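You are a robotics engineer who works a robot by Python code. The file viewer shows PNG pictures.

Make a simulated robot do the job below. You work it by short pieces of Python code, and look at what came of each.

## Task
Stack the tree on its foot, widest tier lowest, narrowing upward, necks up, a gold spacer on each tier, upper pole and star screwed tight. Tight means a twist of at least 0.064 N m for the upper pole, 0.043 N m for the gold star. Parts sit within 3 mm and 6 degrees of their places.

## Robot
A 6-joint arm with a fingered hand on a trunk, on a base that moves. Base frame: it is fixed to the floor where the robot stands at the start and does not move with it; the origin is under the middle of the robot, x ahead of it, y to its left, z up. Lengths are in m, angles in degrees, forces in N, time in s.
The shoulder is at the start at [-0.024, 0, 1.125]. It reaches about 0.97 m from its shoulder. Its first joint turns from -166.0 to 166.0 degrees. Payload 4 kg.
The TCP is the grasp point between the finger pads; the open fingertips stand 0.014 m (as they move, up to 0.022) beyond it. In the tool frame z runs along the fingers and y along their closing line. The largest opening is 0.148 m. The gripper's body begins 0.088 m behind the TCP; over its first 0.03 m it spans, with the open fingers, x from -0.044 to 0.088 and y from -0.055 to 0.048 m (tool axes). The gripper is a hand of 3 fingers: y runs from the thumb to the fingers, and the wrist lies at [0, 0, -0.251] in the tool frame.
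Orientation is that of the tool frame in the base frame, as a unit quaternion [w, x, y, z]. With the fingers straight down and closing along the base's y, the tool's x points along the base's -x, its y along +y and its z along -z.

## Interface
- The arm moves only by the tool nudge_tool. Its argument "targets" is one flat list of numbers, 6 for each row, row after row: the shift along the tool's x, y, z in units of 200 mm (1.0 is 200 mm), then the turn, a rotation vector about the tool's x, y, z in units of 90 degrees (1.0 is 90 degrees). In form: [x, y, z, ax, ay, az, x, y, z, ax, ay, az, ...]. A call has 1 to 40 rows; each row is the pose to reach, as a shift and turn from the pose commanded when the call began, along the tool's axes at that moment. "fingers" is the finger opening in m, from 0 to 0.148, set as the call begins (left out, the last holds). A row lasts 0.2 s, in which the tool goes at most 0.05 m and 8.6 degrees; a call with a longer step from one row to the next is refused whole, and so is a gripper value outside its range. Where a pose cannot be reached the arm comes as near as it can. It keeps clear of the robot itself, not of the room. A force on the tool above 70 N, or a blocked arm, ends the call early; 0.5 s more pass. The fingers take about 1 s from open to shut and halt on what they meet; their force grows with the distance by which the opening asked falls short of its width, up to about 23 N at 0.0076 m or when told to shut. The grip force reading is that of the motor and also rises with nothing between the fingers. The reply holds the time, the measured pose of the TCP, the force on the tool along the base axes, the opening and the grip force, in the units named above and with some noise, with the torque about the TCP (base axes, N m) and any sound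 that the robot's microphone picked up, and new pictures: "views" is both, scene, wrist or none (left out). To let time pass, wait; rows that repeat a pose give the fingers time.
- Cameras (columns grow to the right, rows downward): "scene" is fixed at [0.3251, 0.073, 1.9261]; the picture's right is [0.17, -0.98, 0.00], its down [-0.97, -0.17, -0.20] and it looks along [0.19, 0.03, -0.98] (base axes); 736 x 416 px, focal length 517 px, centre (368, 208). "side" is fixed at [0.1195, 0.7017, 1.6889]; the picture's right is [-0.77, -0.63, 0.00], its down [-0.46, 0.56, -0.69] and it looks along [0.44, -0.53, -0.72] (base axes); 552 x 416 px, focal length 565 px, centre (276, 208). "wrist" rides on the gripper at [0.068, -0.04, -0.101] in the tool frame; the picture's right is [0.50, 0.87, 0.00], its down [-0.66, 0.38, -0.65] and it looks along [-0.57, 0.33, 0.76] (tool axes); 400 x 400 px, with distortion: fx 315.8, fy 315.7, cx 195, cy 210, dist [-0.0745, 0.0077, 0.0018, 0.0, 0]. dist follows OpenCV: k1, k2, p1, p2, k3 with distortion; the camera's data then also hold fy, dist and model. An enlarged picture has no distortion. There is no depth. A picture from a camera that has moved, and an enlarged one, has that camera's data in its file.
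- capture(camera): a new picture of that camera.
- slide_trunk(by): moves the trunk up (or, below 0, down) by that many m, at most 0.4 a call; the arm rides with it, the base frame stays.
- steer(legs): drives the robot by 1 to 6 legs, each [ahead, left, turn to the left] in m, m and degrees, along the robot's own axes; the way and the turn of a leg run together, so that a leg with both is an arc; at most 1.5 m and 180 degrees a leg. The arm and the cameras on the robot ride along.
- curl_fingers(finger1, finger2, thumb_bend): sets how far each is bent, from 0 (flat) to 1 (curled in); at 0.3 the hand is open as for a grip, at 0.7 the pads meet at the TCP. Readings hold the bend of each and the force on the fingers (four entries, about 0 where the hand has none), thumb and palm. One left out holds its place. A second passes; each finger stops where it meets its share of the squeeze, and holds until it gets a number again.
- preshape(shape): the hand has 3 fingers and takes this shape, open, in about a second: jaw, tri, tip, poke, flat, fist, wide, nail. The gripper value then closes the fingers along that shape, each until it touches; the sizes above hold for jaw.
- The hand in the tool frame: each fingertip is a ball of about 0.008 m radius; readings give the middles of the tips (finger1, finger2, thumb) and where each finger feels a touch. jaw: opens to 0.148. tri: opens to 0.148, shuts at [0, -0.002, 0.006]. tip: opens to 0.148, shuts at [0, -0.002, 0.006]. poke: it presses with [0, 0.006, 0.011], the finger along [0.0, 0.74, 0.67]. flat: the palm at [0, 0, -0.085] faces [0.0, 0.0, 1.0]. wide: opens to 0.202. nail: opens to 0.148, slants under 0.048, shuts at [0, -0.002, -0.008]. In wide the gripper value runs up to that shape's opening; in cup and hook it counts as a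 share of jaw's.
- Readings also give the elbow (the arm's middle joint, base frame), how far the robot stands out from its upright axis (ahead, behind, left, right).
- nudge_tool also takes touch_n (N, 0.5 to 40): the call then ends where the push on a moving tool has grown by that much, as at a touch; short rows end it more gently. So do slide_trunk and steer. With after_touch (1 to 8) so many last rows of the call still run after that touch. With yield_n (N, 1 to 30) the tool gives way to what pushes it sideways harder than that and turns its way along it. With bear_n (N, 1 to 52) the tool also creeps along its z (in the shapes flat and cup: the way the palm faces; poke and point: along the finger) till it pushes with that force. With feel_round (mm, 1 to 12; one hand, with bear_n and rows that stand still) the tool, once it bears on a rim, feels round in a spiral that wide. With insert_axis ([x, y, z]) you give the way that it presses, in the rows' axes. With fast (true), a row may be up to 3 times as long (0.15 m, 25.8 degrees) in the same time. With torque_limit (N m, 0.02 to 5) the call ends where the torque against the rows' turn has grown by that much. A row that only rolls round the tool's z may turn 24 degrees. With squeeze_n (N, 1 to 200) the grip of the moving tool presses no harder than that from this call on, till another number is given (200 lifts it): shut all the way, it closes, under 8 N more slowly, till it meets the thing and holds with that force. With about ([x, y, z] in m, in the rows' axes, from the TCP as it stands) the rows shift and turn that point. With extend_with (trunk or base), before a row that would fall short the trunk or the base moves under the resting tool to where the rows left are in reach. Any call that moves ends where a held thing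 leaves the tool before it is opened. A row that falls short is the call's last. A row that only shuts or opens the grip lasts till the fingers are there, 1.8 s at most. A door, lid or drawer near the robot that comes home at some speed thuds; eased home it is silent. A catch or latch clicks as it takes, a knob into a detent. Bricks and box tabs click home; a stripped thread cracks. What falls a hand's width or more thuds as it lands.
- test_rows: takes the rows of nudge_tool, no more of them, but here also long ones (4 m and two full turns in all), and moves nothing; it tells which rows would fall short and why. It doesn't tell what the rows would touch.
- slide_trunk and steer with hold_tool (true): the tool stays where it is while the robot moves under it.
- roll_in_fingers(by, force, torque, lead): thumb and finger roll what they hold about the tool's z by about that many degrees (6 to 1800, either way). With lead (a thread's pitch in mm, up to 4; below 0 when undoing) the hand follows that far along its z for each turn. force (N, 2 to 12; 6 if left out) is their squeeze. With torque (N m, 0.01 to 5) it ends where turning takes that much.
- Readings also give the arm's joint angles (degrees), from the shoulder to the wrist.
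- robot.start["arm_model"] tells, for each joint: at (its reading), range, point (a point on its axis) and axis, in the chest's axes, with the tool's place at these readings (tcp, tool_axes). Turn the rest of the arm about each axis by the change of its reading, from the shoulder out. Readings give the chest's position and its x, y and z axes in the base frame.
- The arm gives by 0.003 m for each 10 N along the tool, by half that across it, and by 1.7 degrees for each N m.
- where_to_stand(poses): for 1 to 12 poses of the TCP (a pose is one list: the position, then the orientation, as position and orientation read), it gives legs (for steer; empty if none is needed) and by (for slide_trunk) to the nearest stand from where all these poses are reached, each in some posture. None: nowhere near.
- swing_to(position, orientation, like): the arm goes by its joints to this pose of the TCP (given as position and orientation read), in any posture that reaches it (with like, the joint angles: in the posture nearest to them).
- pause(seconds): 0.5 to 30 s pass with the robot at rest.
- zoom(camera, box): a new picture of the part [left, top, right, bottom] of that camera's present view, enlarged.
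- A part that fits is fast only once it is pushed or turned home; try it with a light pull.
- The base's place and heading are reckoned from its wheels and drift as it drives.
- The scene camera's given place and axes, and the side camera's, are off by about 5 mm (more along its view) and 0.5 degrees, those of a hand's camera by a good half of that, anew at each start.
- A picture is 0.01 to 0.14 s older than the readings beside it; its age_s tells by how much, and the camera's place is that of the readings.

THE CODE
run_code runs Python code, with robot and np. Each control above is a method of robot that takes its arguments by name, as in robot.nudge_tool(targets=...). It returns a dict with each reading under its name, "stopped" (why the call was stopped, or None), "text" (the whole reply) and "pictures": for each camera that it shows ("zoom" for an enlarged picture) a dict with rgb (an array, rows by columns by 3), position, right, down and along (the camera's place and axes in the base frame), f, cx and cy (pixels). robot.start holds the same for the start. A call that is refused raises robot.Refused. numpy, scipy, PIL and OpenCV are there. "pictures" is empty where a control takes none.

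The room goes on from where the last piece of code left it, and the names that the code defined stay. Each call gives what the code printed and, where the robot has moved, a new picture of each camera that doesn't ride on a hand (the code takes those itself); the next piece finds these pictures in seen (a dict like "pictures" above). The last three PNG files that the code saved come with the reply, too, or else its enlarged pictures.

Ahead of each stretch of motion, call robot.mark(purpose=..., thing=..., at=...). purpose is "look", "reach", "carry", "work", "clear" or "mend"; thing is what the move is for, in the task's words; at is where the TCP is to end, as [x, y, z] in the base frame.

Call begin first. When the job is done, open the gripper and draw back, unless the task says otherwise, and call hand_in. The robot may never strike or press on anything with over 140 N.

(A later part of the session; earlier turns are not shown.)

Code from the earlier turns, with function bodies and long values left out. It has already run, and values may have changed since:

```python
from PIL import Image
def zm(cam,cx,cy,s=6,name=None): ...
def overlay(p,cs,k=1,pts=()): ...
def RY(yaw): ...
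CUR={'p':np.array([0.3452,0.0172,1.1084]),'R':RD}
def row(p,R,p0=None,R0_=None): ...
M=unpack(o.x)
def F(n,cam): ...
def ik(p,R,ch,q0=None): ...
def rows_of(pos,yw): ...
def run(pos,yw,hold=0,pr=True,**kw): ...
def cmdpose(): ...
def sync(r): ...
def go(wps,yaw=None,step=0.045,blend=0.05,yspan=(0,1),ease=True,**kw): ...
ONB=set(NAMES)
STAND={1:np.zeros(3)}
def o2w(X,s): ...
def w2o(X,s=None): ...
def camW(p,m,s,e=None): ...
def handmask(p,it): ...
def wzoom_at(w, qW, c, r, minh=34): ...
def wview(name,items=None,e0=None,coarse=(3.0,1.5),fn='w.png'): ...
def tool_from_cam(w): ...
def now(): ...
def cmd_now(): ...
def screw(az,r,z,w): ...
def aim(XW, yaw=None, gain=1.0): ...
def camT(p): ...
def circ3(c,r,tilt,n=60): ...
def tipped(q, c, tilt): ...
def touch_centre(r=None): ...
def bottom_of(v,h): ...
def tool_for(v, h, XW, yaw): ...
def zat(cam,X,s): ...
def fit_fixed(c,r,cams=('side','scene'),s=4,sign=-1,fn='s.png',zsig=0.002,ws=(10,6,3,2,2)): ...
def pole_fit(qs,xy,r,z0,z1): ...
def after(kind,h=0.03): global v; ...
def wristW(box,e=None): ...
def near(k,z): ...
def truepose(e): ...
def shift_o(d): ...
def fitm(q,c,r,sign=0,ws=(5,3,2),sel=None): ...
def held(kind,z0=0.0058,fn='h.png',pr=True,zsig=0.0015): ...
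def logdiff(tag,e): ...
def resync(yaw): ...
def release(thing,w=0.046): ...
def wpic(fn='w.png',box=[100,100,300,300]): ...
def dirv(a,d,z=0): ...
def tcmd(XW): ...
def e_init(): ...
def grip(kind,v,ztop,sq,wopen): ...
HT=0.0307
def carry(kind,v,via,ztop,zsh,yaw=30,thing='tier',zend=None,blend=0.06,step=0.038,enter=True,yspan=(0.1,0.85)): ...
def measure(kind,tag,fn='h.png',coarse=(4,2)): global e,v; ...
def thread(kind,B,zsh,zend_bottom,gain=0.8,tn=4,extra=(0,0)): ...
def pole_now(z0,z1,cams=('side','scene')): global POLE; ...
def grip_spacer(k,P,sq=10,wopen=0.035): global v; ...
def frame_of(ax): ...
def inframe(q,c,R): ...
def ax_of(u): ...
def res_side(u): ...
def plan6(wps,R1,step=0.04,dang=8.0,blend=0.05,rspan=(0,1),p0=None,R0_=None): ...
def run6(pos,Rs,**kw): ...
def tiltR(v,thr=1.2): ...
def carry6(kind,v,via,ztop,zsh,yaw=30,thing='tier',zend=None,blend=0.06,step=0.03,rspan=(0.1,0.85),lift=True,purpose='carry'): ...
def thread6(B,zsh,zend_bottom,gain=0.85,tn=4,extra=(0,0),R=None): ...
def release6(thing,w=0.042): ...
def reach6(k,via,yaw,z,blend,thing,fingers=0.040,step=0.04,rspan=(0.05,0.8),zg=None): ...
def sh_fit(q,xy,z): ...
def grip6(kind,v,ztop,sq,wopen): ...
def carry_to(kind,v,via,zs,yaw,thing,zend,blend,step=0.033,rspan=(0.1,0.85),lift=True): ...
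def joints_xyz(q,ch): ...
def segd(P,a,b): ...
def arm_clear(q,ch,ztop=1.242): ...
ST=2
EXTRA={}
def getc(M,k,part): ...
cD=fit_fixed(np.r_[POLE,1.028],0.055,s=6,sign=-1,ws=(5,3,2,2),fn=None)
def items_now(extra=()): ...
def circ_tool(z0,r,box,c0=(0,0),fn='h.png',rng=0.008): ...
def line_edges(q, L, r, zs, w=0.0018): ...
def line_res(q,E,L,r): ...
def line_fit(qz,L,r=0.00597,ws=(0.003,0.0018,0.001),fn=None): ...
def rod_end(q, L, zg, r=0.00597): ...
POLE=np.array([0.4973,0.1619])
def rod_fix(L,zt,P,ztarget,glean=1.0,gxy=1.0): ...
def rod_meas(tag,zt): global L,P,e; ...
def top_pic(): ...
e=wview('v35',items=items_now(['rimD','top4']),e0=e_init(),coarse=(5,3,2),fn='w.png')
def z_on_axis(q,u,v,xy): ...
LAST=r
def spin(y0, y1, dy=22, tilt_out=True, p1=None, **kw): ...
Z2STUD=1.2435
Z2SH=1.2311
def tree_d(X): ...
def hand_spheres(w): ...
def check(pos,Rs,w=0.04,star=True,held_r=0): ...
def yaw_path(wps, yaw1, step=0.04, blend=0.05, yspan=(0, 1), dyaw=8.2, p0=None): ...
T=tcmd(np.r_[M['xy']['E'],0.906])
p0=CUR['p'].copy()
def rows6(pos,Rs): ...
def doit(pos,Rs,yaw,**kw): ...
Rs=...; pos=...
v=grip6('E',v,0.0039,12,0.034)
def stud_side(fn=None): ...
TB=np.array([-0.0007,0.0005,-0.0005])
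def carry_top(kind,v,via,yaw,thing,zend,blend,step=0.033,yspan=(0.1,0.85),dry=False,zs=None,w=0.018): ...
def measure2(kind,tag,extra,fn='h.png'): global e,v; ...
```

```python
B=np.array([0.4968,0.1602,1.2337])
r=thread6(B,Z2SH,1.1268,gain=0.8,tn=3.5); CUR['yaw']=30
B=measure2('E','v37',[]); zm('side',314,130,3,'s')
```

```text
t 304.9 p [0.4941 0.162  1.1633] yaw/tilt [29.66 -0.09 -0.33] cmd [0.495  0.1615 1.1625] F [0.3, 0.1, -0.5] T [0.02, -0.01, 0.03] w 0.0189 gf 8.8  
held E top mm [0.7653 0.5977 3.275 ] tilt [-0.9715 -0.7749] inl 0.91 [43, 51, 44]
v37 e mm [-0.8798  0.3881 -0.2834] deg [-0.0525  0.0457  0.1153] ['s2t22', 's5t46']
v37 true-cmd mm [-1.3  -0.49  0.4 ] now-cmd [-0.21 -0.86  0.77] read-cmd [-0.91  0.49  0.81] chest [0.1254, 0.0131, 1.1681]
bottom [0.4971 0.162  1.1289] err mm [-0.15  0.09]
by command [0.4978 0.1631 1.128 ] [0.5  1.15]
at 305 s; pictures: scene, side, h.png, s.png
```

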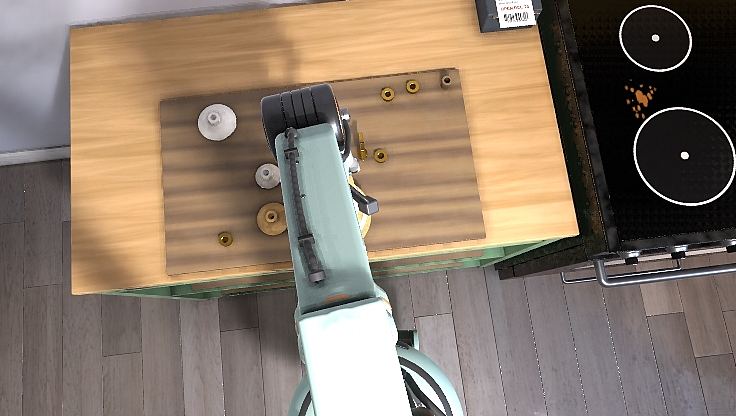

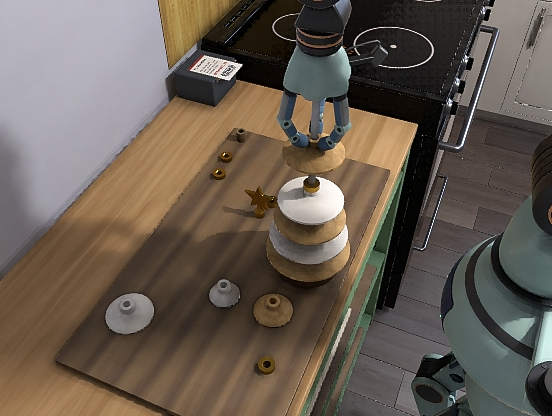

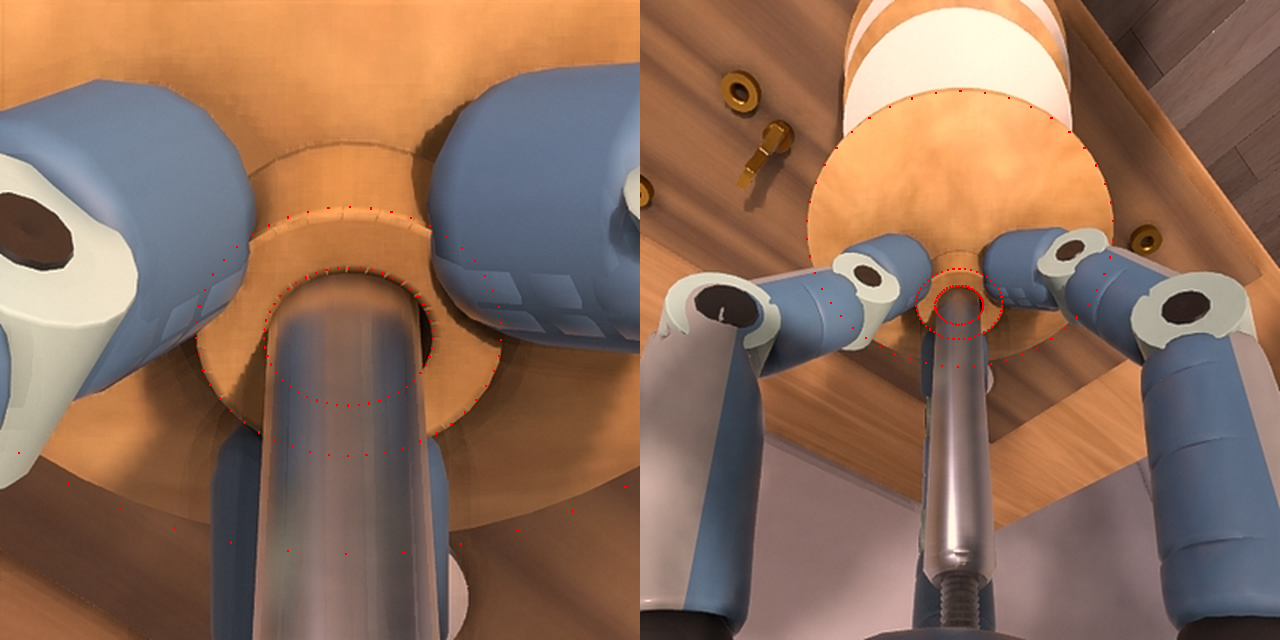

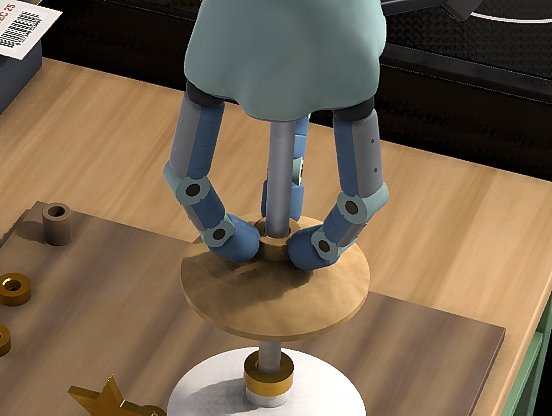

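```python
TB=np.array([-0.001,-0.0003,-0.0002]); BIAS=np.array([-0.0003,-0.0004,-0.0005])
def reach_top(k,via,yaw,z,blend,thing,zg,fingers=0.042,step=0.04,yspan=(0.3,0.8),dry=False,minh=0.003):
    T=tcmd(np.r_[M['xy'][k],z]); pos,Rs=yaw_path(via(CUR['p'].copy(),T)+[T],yaw,step=step,blend=blend,yspan=yspan)
    o=check(pos,Rs,w=fingers); print('rows',len(pos))
    if dry: return o
    assert o[:,0].min()>0.012 and o[:,1].min()>minh and o[:,2].min()>0.001
    robot.mark(purpose='reach',thing=thing,at=[float(T[0]),float(T[1]),zg])
    return doit(pos,Rs,yaw,fingers=fingers)
release6('fifth tier',0.046); NT=5; CUR['yaw']=30
cE=fit_fixed(np.r_[POLE,1.0693],0.048,cams=('side',),s=6,sign=-1,ws=(5,3,2,2),fn='s.png',zsig=1e-5)
r=reach_top('s2',lambda p0,T:[p0+[0,0,0.024],p0+dirv(60,0.11,0.026),[T[0]+0.02,T[1],1.08],[T[0],T[1],0.95]],30,0.886,[0.012,0.04,0.08,0.04],'gold spacer',0.877,fingers=0.046)
v=held('s2',z0=0.0145,zsig=0.003)
```

```text
t 306.1 p [0.4939 0.1622 1.1635] yaw/tilt [29.66 -0.09 -0.33] cmd [0.495  0.1615 1.1625] F [-1.1, -0.9, 0.0] T [-0.02, 0.05, 0.01] w 0.0467 gf 0.1  
['stops so far: 1']
fixed fit [0.4973 0.1615 1.0693] [105]
arm [138 146 151 161 166 160 158 163 167 167 162 155 151 147 145 143] 
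hand [ 13  10  16  34  30  30  47  74  92 100 104 102  96  92  89  85] 
star 1000.0 q7 [-97. -60.]
rows 16
t 309.8 p [0.4123 0.3715 0.8861] yaw/tilt [29.66  0.02 -0.36] cmd [0.4099 0.3731 0.8865] F [0.3, 0.0, -0.5] T [0.0, -0.01, -0.03] w 0.0471 gf 0.2  
held s2 top mm [ 0.2091  0.0258 14.5272] tilt [-0.0544 -0.1354] inl 0.99 [90, 74, 20]
at 310 s; pictures: scene, side, s.png, h.png
```

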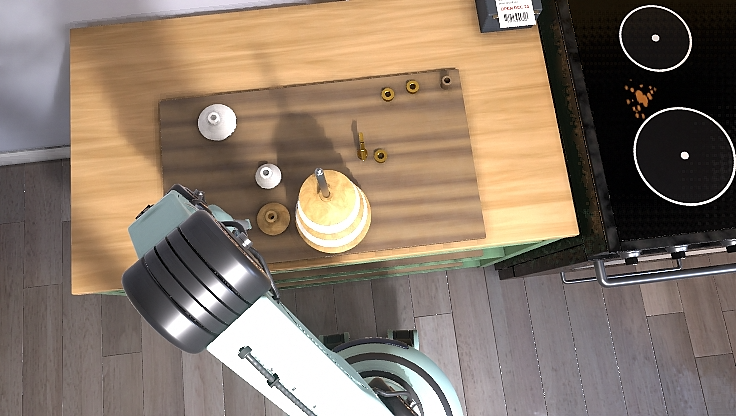

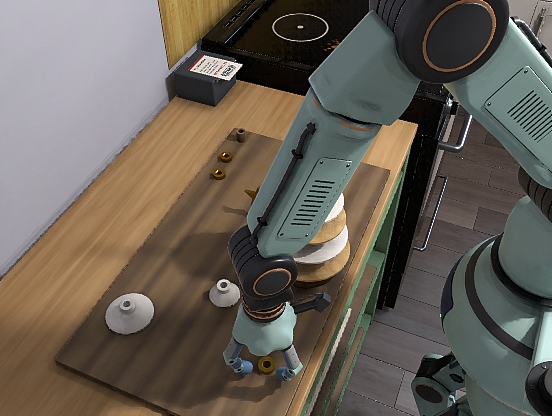

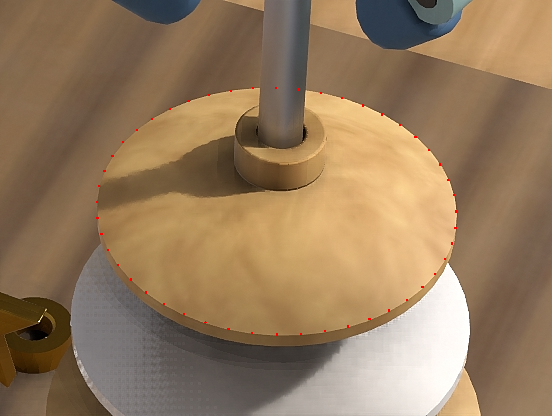

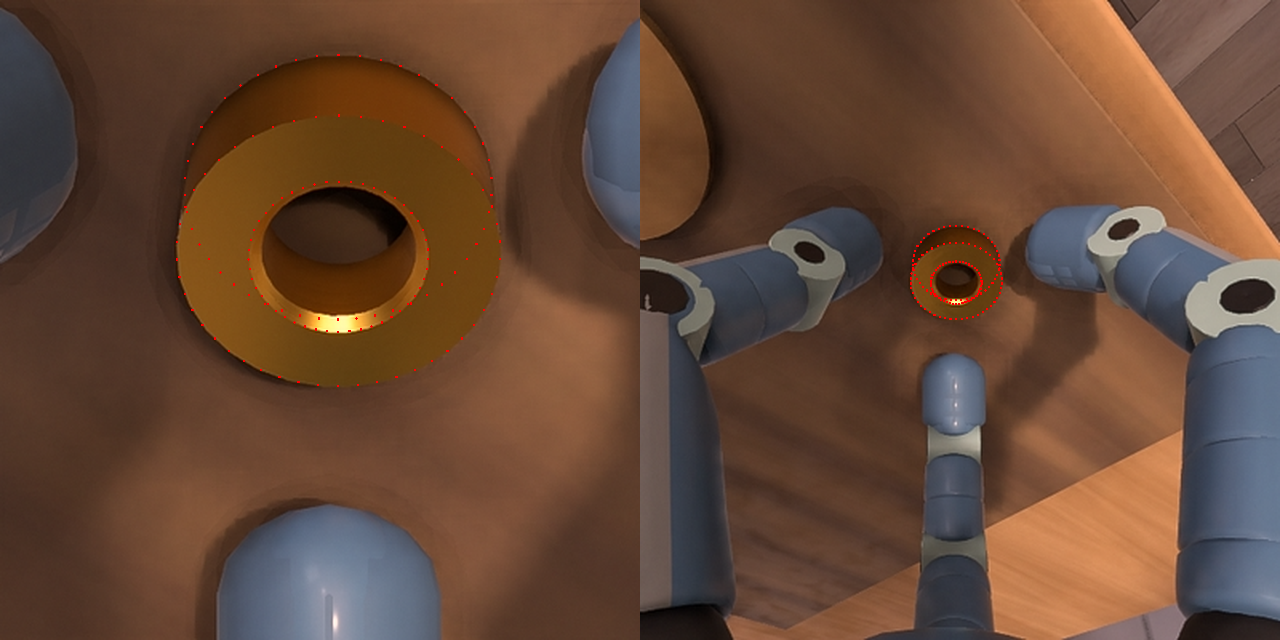

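```python
v=grip6('s2',v,0.0048,10,0.035)
q=zat('scene',np.r_[POLE,1.235],6)
Image.fromarray(overlay(q,[(np.r_[POLE,Z2STUD],0.002),(np.r_[POLE,Z2SH-0.0013],0.006)],4)[432:1232,1072:1872]).save('s.png')
print(sh_fit(q,POLE,Z2SH-0.0013)); EXTRA['rimE']=(cE,0.048)
```

```text
t 310.6 p [0.4113 0.372  0.877 ] yaw/tilt [29.66 -0.09 -0.33] cmd [0.4097 0.373  0.8773] F [-0.2, -0.9, 0.3] T [0.0, 0.0, 0.0] w 0.0362 gf 0.0  
held s2 top mm [-0.5282  0.122   5.32  ] tilt [-0.055 -0.152] inl 0.99 [81, 72, 20]
t 312.1 p [0.4108 0.372  0.8771] yaw/tilt [29.66  0.05 -0.25] cmd [0.41   0.3733 0.8768] F [-0.6, -0.2, 1.5] T [0.0, -0.01, 0.03] w 0.0224 gf 9.9  
{'finger forces': [9.9, 9.1, 0.0, 0.0, 9.2, 0.1], 'fingertips': [[0.0174, 0.0109, 0.0058], [-0.016, 0.0095, 0.0049], [0.0002, -0.0171, 0.005]], 'touch': [[0.0136, 0.006, 0.0059], [-0.0108, 0.0069, 0.0049], [-0.0002, -0.0122, 0.0044]], 'mean force': [-0.24, 0.44, 1.05]}
held s2 top mm [1.2329 0.0909 4.5844] tilt [ 0.1623 -0.9169] inl 1.0 [48, 77, 20]
(array([0.498 , 0.1625]), np.float64(0.00607), 49)
at 312 s; pictures: scene, side, h.png, s.png
```

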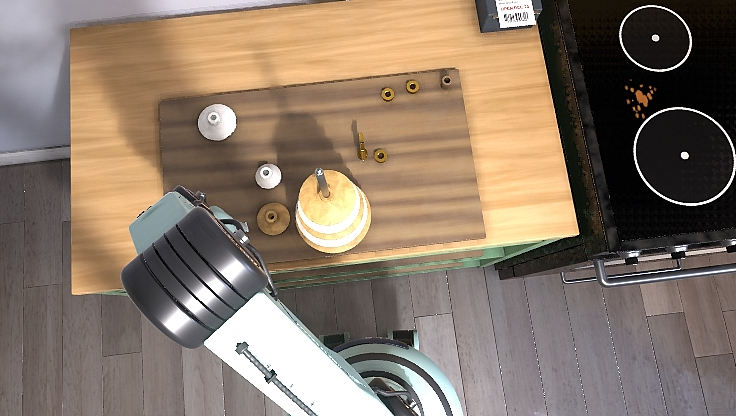

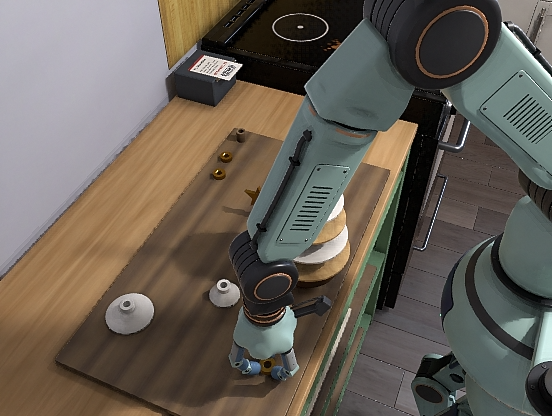

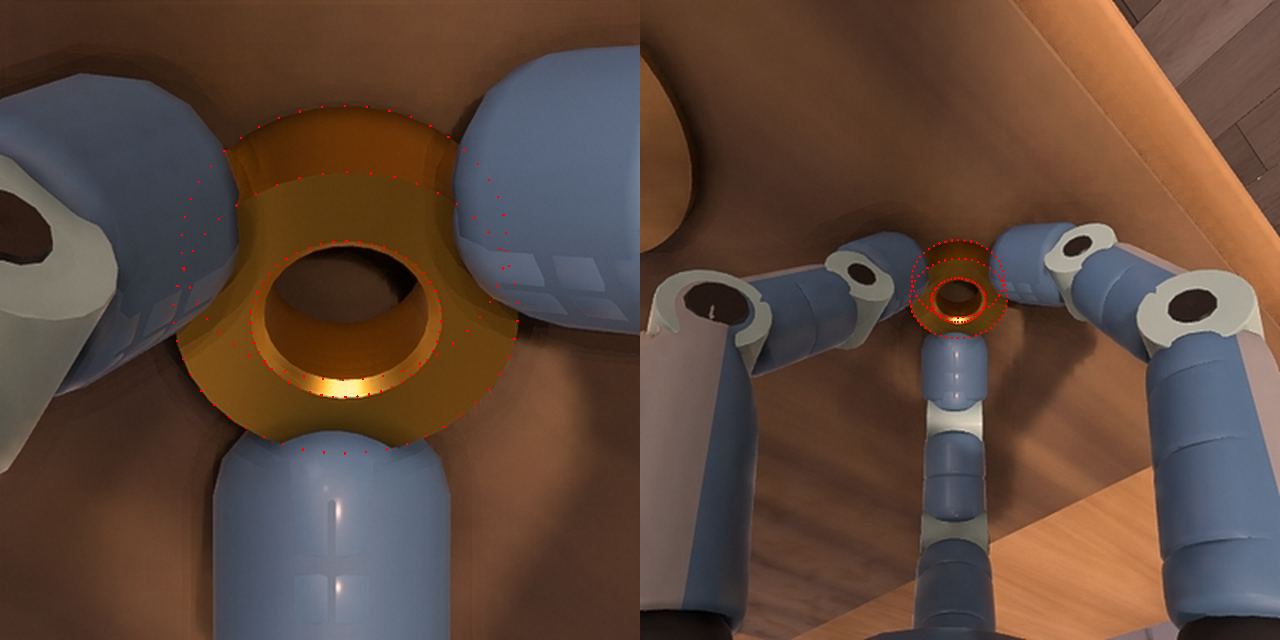

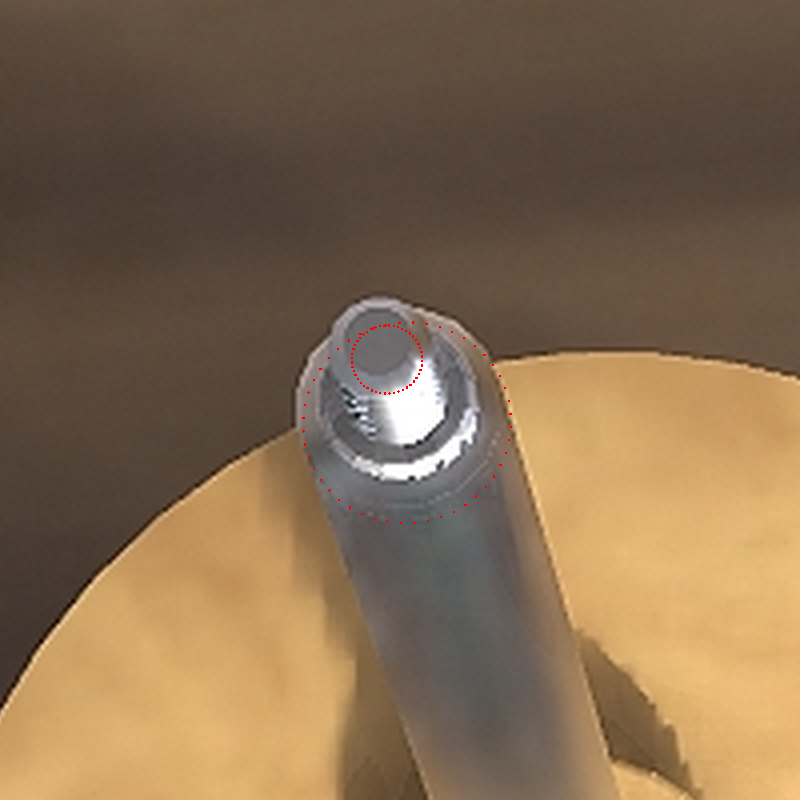

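```python
r=carry_top('s2',v,lambda p0,T:[p0+[0.003,-0.005,0.16],np.r_[T[:2]+dirv(111,0.11)[:2],T[2]+0.005],T+[0,0,0.014]],30,'gold spacer',1.162,[0.07,0.06,0.014],step=0.036)
if not r['stopped']: B=measure2('s2','v38',['rimE'])
```

```text
arm [143 144 144 146 148 152 156 160 165 169 175 184 198 214 231 241 244 243 242 241 228] 
hand [ 91  92  95  96  99 102 106 106 103 103 106  99  85  75  69  59  45  31   9   4   3] 
star 1000.0 q7 [-60. -96.]
rows 26
t 317.6 p [0.4948 0.1635 1.2486] yaw/tilt [29.66  0.02 -0.36] cmd [0.4949 0.1624 1.2489] F [-0.3, -0.5, -0.3] T [0.05, -0.03, 0.01] w 0.0215 gf 10.6  
held s2 top mm [ 1.056  -0.5244  4.8098] tilt [-1.2398 -0.8801] inl 1.0 [47, 82, 20]
v38 e mm [-1.8012  1.3691 -1.1961] deg [-0.046  -0.0088  0.0481] ['Gr30', 'Hr25', 'Gt42', 'Ht22', 's5t43', 's7t48', 'rimEx29']
v38 true-cmd mm [-1.63  0.24 -0.46] now-cmd [ 0.22 -1.08  0.79] read-cmd [-0.11  1.08 -0.28] chest [0.1253, 0.0132, 1.1681]
bottom [0.497  0.1622 1.2336] err mm [-0.31  0.26]
by command [0.4976 0.1617 1.2339] [ 0.34 -0.24]
at 318 s; pictures: scene, side, h.png
```

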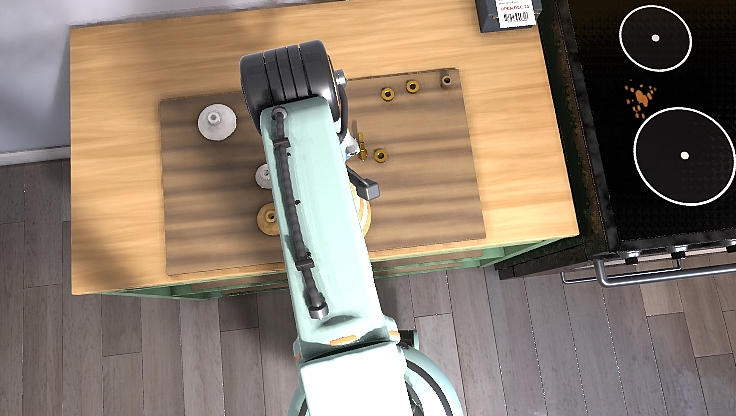

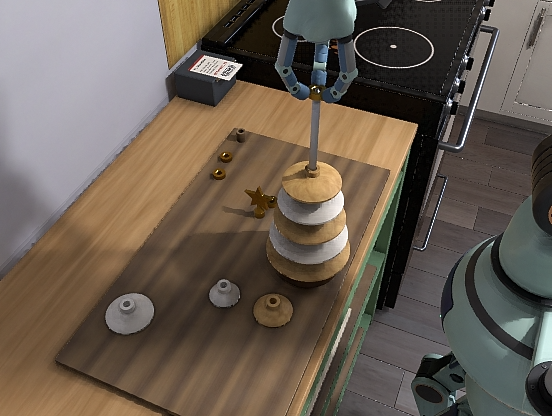

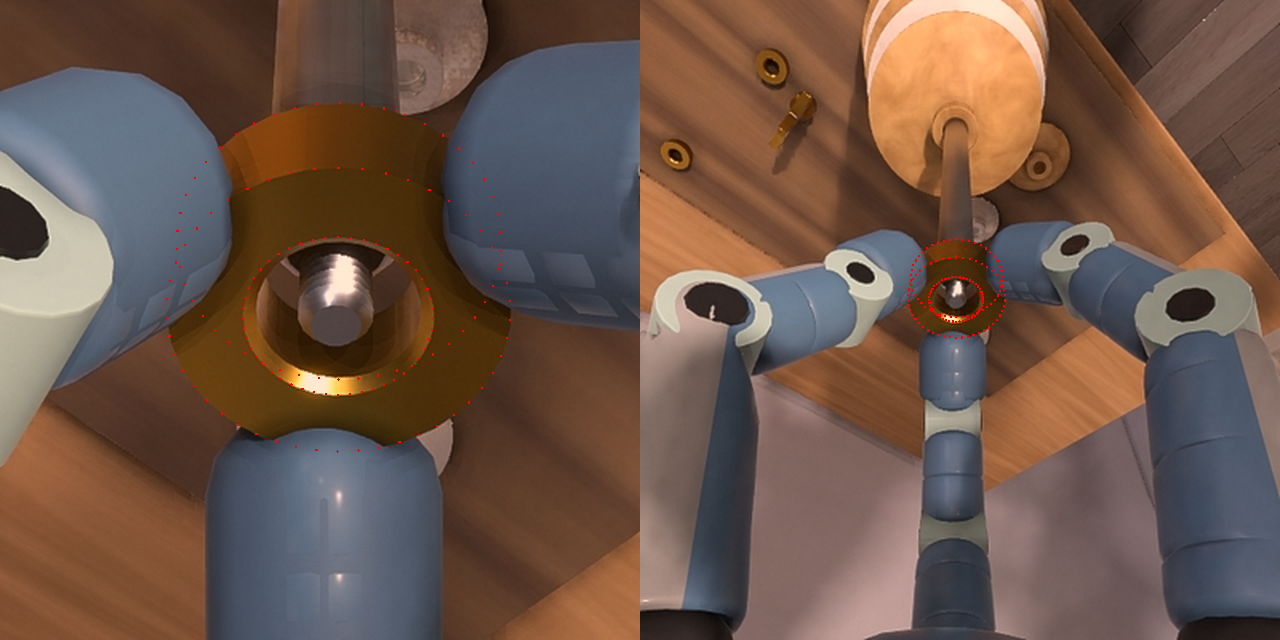

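```python
r=thread6(B,Z2SH,1.1472,gain=0.6,tn=3.5); CUR['yaw']=30
B=measure2('s2','v39',['rimE'],fn=None)
if B[2]<1.152:
    release6('gold spacer',0.046); CUR['yaw']=30; zm('side',314,160,5,'s')
    viaF=lambda p0,T:[p0+[0,0,0.024],p0+dirv(60,0.13,0.024),[T[0]-0.01,T[1]-0.015,1.05],[T[0],T[1],0.95]]
    o=reach_top('F',viaF,30,0.896,[0.012,0.05,0.08,0.04],'sixth tier',0.896,fingers=0.046,dry=True)
    ch=(np.array(LAST['chest position']),np.array(LAST['chest axes']).T); q,_=ik(tcmd(np.r_[M['xy']['F'],0.896]),RY(30),ch); print(q,arm_clear(q,ch,Z2STUD))
```

```text
t 322.2 p [0.4949 0.1631 1.1622] yaw/tilt [29.66  0.02 -0.36] cmd [0.4951 0.1623 1.1625] F [0.5, -0.3, 0.2] T [0.03, -0.02, 0.01] w 0.0211 gf 9.9  
held s2 top mm [ 1.0509 -0.522   4.9655] tilt [-0.6005  0.077 ] inl 0.97 [49, 46, 20]
v39 e mm [-1.4545  1.5664 -1.4041] deg [-0.1173 -0.0557  0.1241] ['s5t44', 'rimEx22']
v39 true-cmd mm [-1.41  0.94 -0.05] now-cmd [ 0.09 -0.5   1.45] read-cmd [-0.2   0.83 -0.26] chest [0.1253, 0.0131, 1.1681]
bottom [0.4973 0.1625 1.1474] err mm [0.01 0.62]
by command [0.4977 0.1613 1.1473] [ 0.44 -0.57]
t 323.4 p [0.4949 0.1632 1.1623] yaw/tilt [29.66 -0.09 -0.33] cmd [0.4951 0.1623 1.1625] F [0.2, 0.9, 1.1] T [0.01, 0.0, 0.03] w 0.0466 gf 0.1  
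['stops so far: 1']
arm [137 146 150 159 170 173 170 165 160 134 101  73  55  43  34  27  25] 
hand [ 12  10  16  33  32  38  55  79 108 139 162 166 168 169 167 163 161] 
star 1000.0 q7 [-96. -78.]
rows 17
[-27.1294  58.8916   0.      60.3486  -2.3346  56.9674 -78.1859] [0.06, 0.025, 0.069, 0.106]
at 323 s; pictures: scene, side, s.png
```

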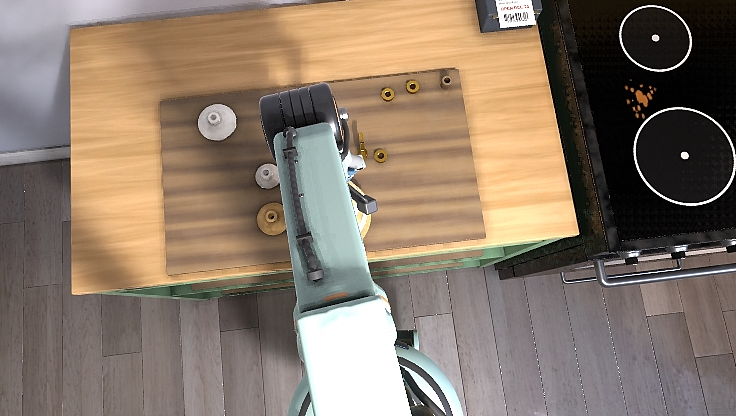

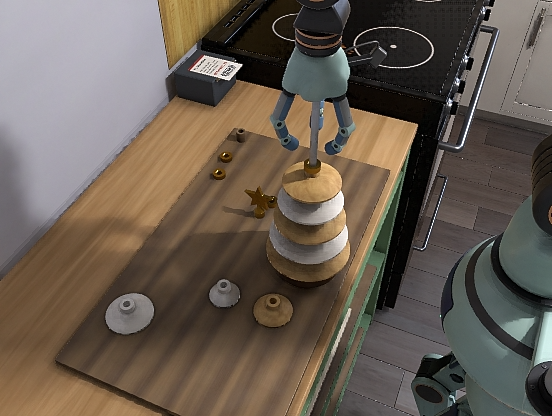

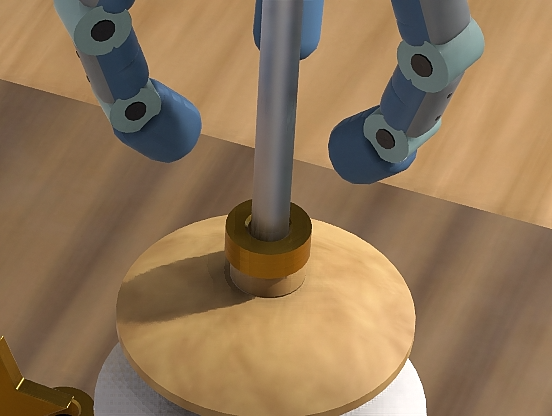

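```python
r=reach_top('F',viaF,30,0.906,[0.012,0.05,0.08,0.04],'sixth tier',0.896,fingers=0.046)
v=held('F',z0=0.014,zsig=0.003)
if not r['stopped'] and np.hypot(*v[:2])<0.004: v=grip6('F',v,0.0038,12,0.034)
```

```text
arm [137 145 150 158 169 173 171 166 161 139 107  79  59  46  37  30  26] 
hand [ 12  10  15  34  32  37  53  76 104 134 161 166 168 169 167 165 162] 
star 1000.0 q7 [-96. -78.]
rows 17
t 327.2 p [0.6597 0.4485 0.907 ] yaw/tilt [29.66  0.02 -0.36] cmd [0.656  0.45   0.9065] F [1.2, 0.0, -0.1] T [0.0, 0.01, 0.03] w 0.0467 gf 0.2  
held F top mm [ 0.7413  0.8871 14.0764] tilt [0.4707 0.7501] inl 0.83 [76, 52, 35]
t 328.1 p [0.6569 0.449  0.8973] yaw/tilt [29.66 -0.09 -0.33] cmd [0.6549 0.4504 0.8967] F [-0.1, 0.5, 0.2] T [-0.01, 0.03, 0.01] w 0.0362 gf 1.7  
held F top mm [ 0.3339 -1.1393  3.1398] tilt [-0.8548 -1.2956] inl 0.92 [80, 61, 38]
t 329.3 p [0.6569 0.4491 0.8964] yaw/tilt [29.66  0.02 -0.36] cmd [0.6551 0.4496 0.8974] F [0.2, 0.0, -0.1] T [-0.01, -0.01, -0.02] w 0.0193 gf 11.9  
{'finger forces': [8.3, 10.1, 0.0, 0.0, 9.1, 0.0], 'fingertips': [[0.0149, 0.0077, 0.0049], [-0.0137, 0.0093, 0.0059], [-0.0001, -0.0157, 0.0047]], 'touch': [[0.0095, 0.0069, 0.0049], [-0.0099, 0.0056, 0.006], [-0.0012, -0.0109, 0.005]], 'mean force': [0.14, -0.41, 0.69]}
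held F top mm [-0.4062  0.3646  3.8053] tilt [-0.1766  0.0971] inl 0.93 [42, 50, 40]
at 329 s; pictures: scene, side, h.png
```

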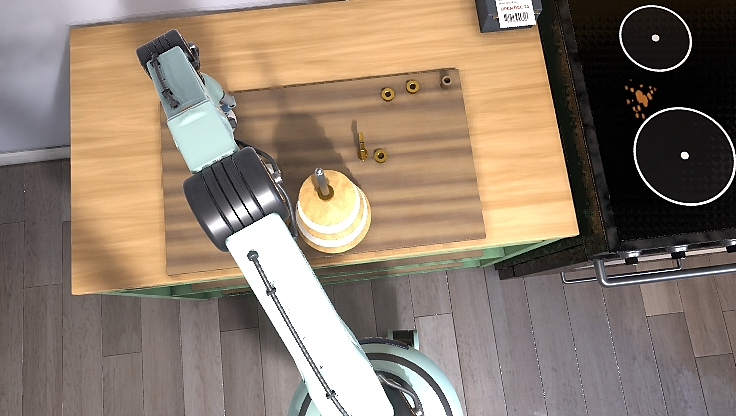

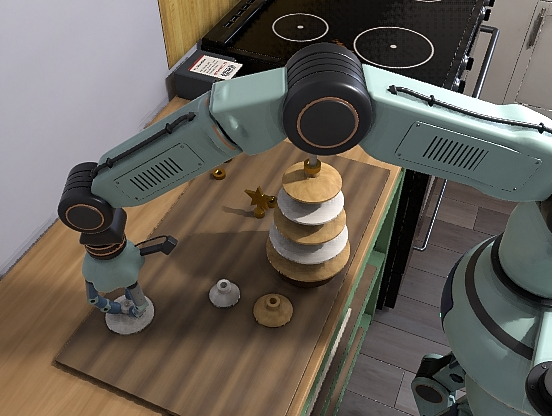

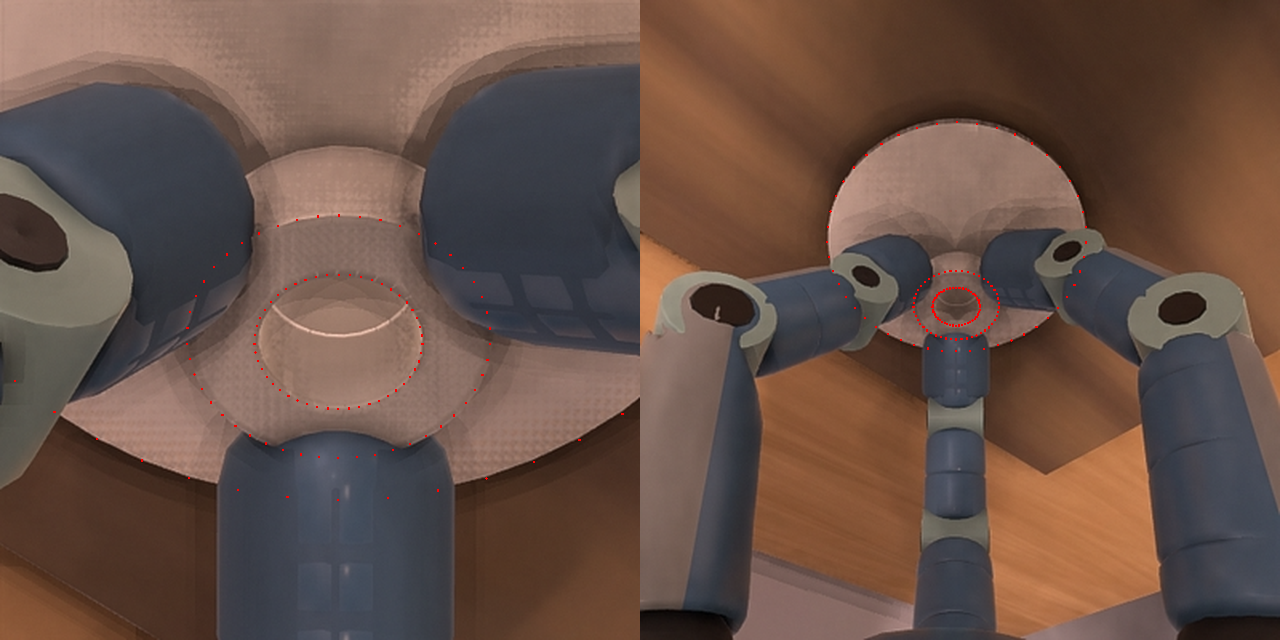

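```python
TB=np.array([-0.0012,0.0,-0.0003])
r=carry_top('F',v,lambda p0,T:[p0+[-0.012,-0.015,0.15],np.r_[T[:2]+dirv(60,0.12)[:2],T[2]+0.005],T+[0,0,0.014]],30,'sixth tier',1.162,[0.07,0.06,0.014],step=0.035)
if not r['stopped']:
    B=measure2('F','v40',['rimE']); c=fit_fixed(np.r_[POLE,B[2]+0.004],0.041,cams=('side',),sign=-1,zsig=1e-5,s=6)
```

```text
arm [ 26  27  32  39  47  58  72  90 112 137 163 183 195 209 223 238 251 259 262 262 261 261 249] 
hand [160 161 162 163 163 164 164 165 167 157 136 119 106 101 102 100  77  54  33  22  23  25  24] 
star 1000.0 q7 [-78. -97.]
rows 28
t 335.4 p [0.4935 0.1608 1.27  ] yaw/tilt [29.66  0.02 -0.36] cmd [0.4941 0.1611 1.2689] F [-0.5, 0.2, -0.4] T [0.01, -0.03, -0.02] w 0.0192 gf 11.9  
held F top mm [-1.2847  0.3173  4.2154] tilt [0.4551 2.6271] inl 0.85 [28, 79, 31]
v40 e mm [-0.8493  0.4761 -0.7533] deg [ 0.0202 -0.0306  0.0804] ['Gr16', 's5t43', 's7t47']
v40 true-cmd mm [-1.57 -0.36  0.71] now-cmd [-0.68 -0.94  1.41] read-cmd [-0.57 -0.27  1.09] chest [0.1254, 0.0132, 1.1681]
bottom [0.4967 0.1609 1.2347] err mm [-0.61 -1.05]
by command [0.4971 0.1613 1.2337] [-0.22 -0.57]
fixed fit [0.4975 0.1616 1.2387] [41]
at 335 s; pictures: scene, side, h.png, s.png
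```

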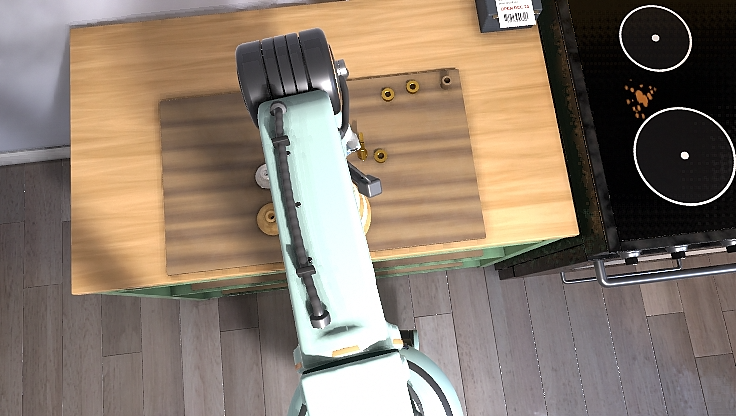

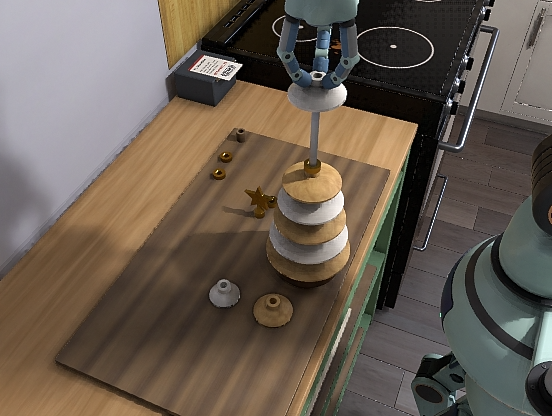

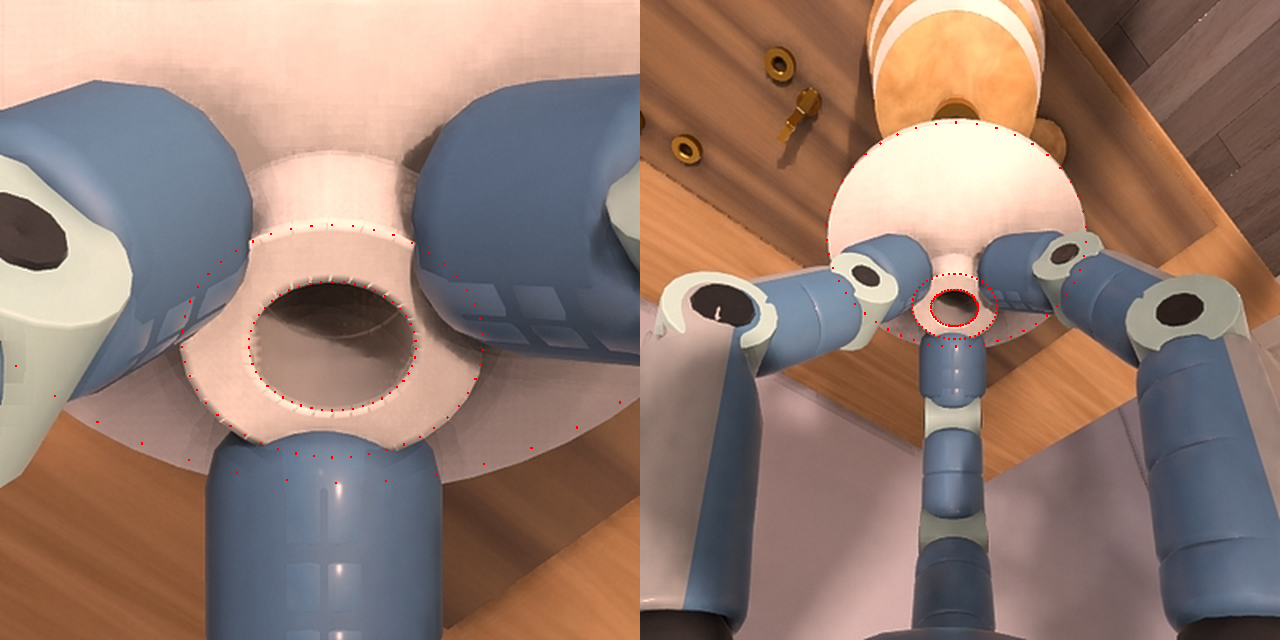

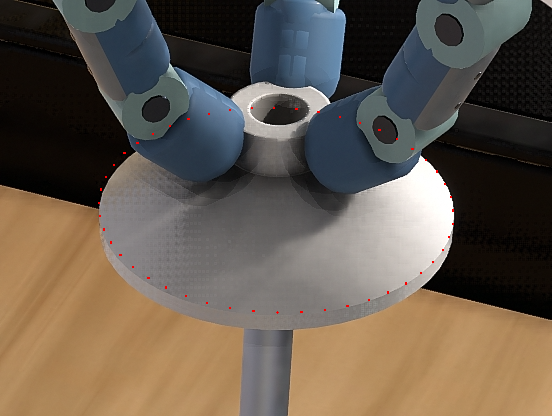

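```python
r=thread6(B,Z2SH,1.1275,gain=0.5,tn=3.5); CUR['yaw']=30
B=measure2('F','v41',['rimE'],fn='h.png')
if B[2]<1.133:
    release6('sixth tier',0.046); CUR['yaw']=30; NT=6
    cF=fit_fixed(np.r_[POLE,1.1103],0.041,cams=('side',),s=6,sign=-1,ws=(5,3,2,2),fn='s.png',zsig=1e-5); EXTRA['rimF']=(cF,0.041)
```

```text
t 340.9 p [0.4938 0.1616 1.1625] yaw/tilt [29.66 -0.09 -0.33] cmd [0.4944 0.1616 1.1617] F [-0.6, -0.9, -1.1] T [-0.03, -0.02, -0.03] w 0.0196 gf 11.7  
held F top mm [-0.053  -0.1149  3.1443] tilt [-0.8926 -0.3258] inl 0.93 [37, 44, 30]
v41 e mm [-1.5059  0.1809 -1.8299] deg [-0.0604  0.0483  0.0866] ['s5t44', 'rimEx19']
v41 true-cmd mm [-1.84  0.08  0.53] now-cmd [-0.15 -0.06  2.46] read-cmd [-0.58  0.01  0.82] chest [0.1253, 0.0131, 1.1681]
bottom [0.4969 0.1622 1.1284] err mm [-0.41  0.33]
by command [0.4975 0.1623 1.1275] [0.24 0.38]
t 342.0 p [0.4939 0.1617 1.1627] yaw/tilt [29.66 -0.09 -0.33] cmd [0.4944 0.1616 1.1617] F [-0.1, -0.7, 0.4] T [0.0, 0.0, -0.01] w 0.0467 gf 0.0  
['stops so far: 1']
fixed fit [0.497  0.162  1.1103] [84]
at 342 s; pictures: scene, side, h.png, s.png
```

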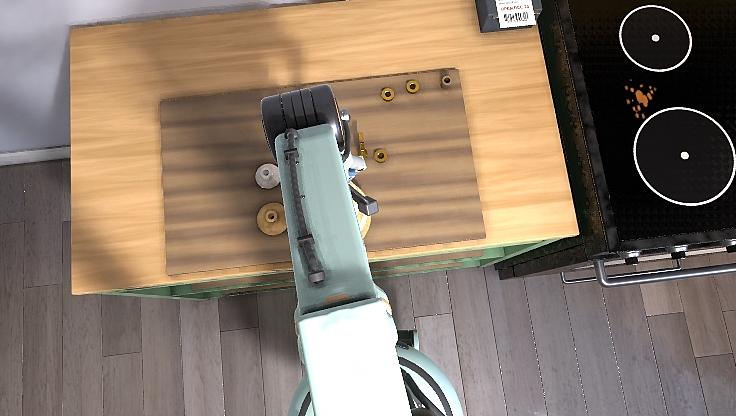

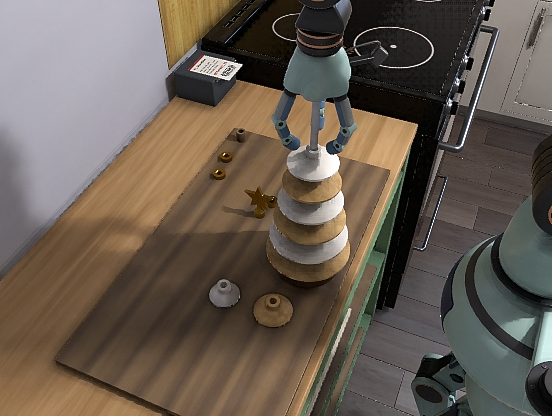

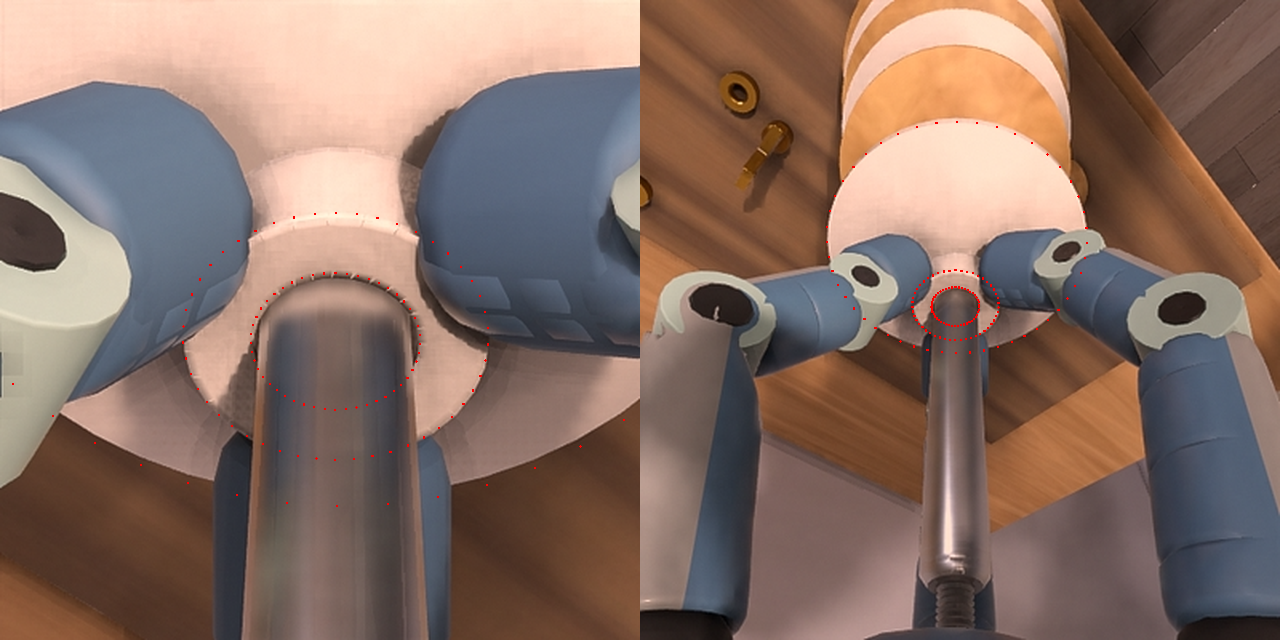

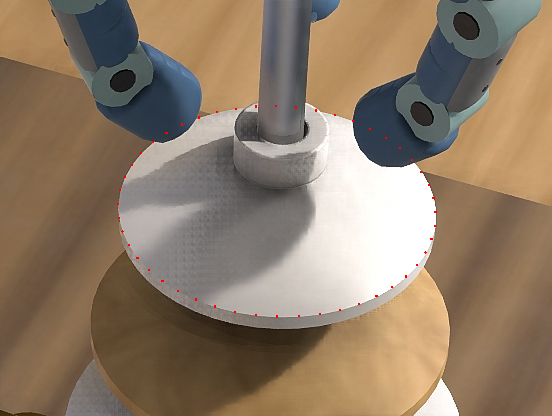

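```python
qs=F('star_side','side'); qc=F('star_sc','scene')
Image.fromarray(qs['rgb'][40:290,170:420]).resize((1000,1000),Image.LANCZOS).save('s.png')
Image.fromarray(qc['rgb'][50:300,320:570]).resize((1000,1000),Image.LANCZOS).save('s2.png')
```

```text
at 342 s; pictures: s.png, s2.png
```

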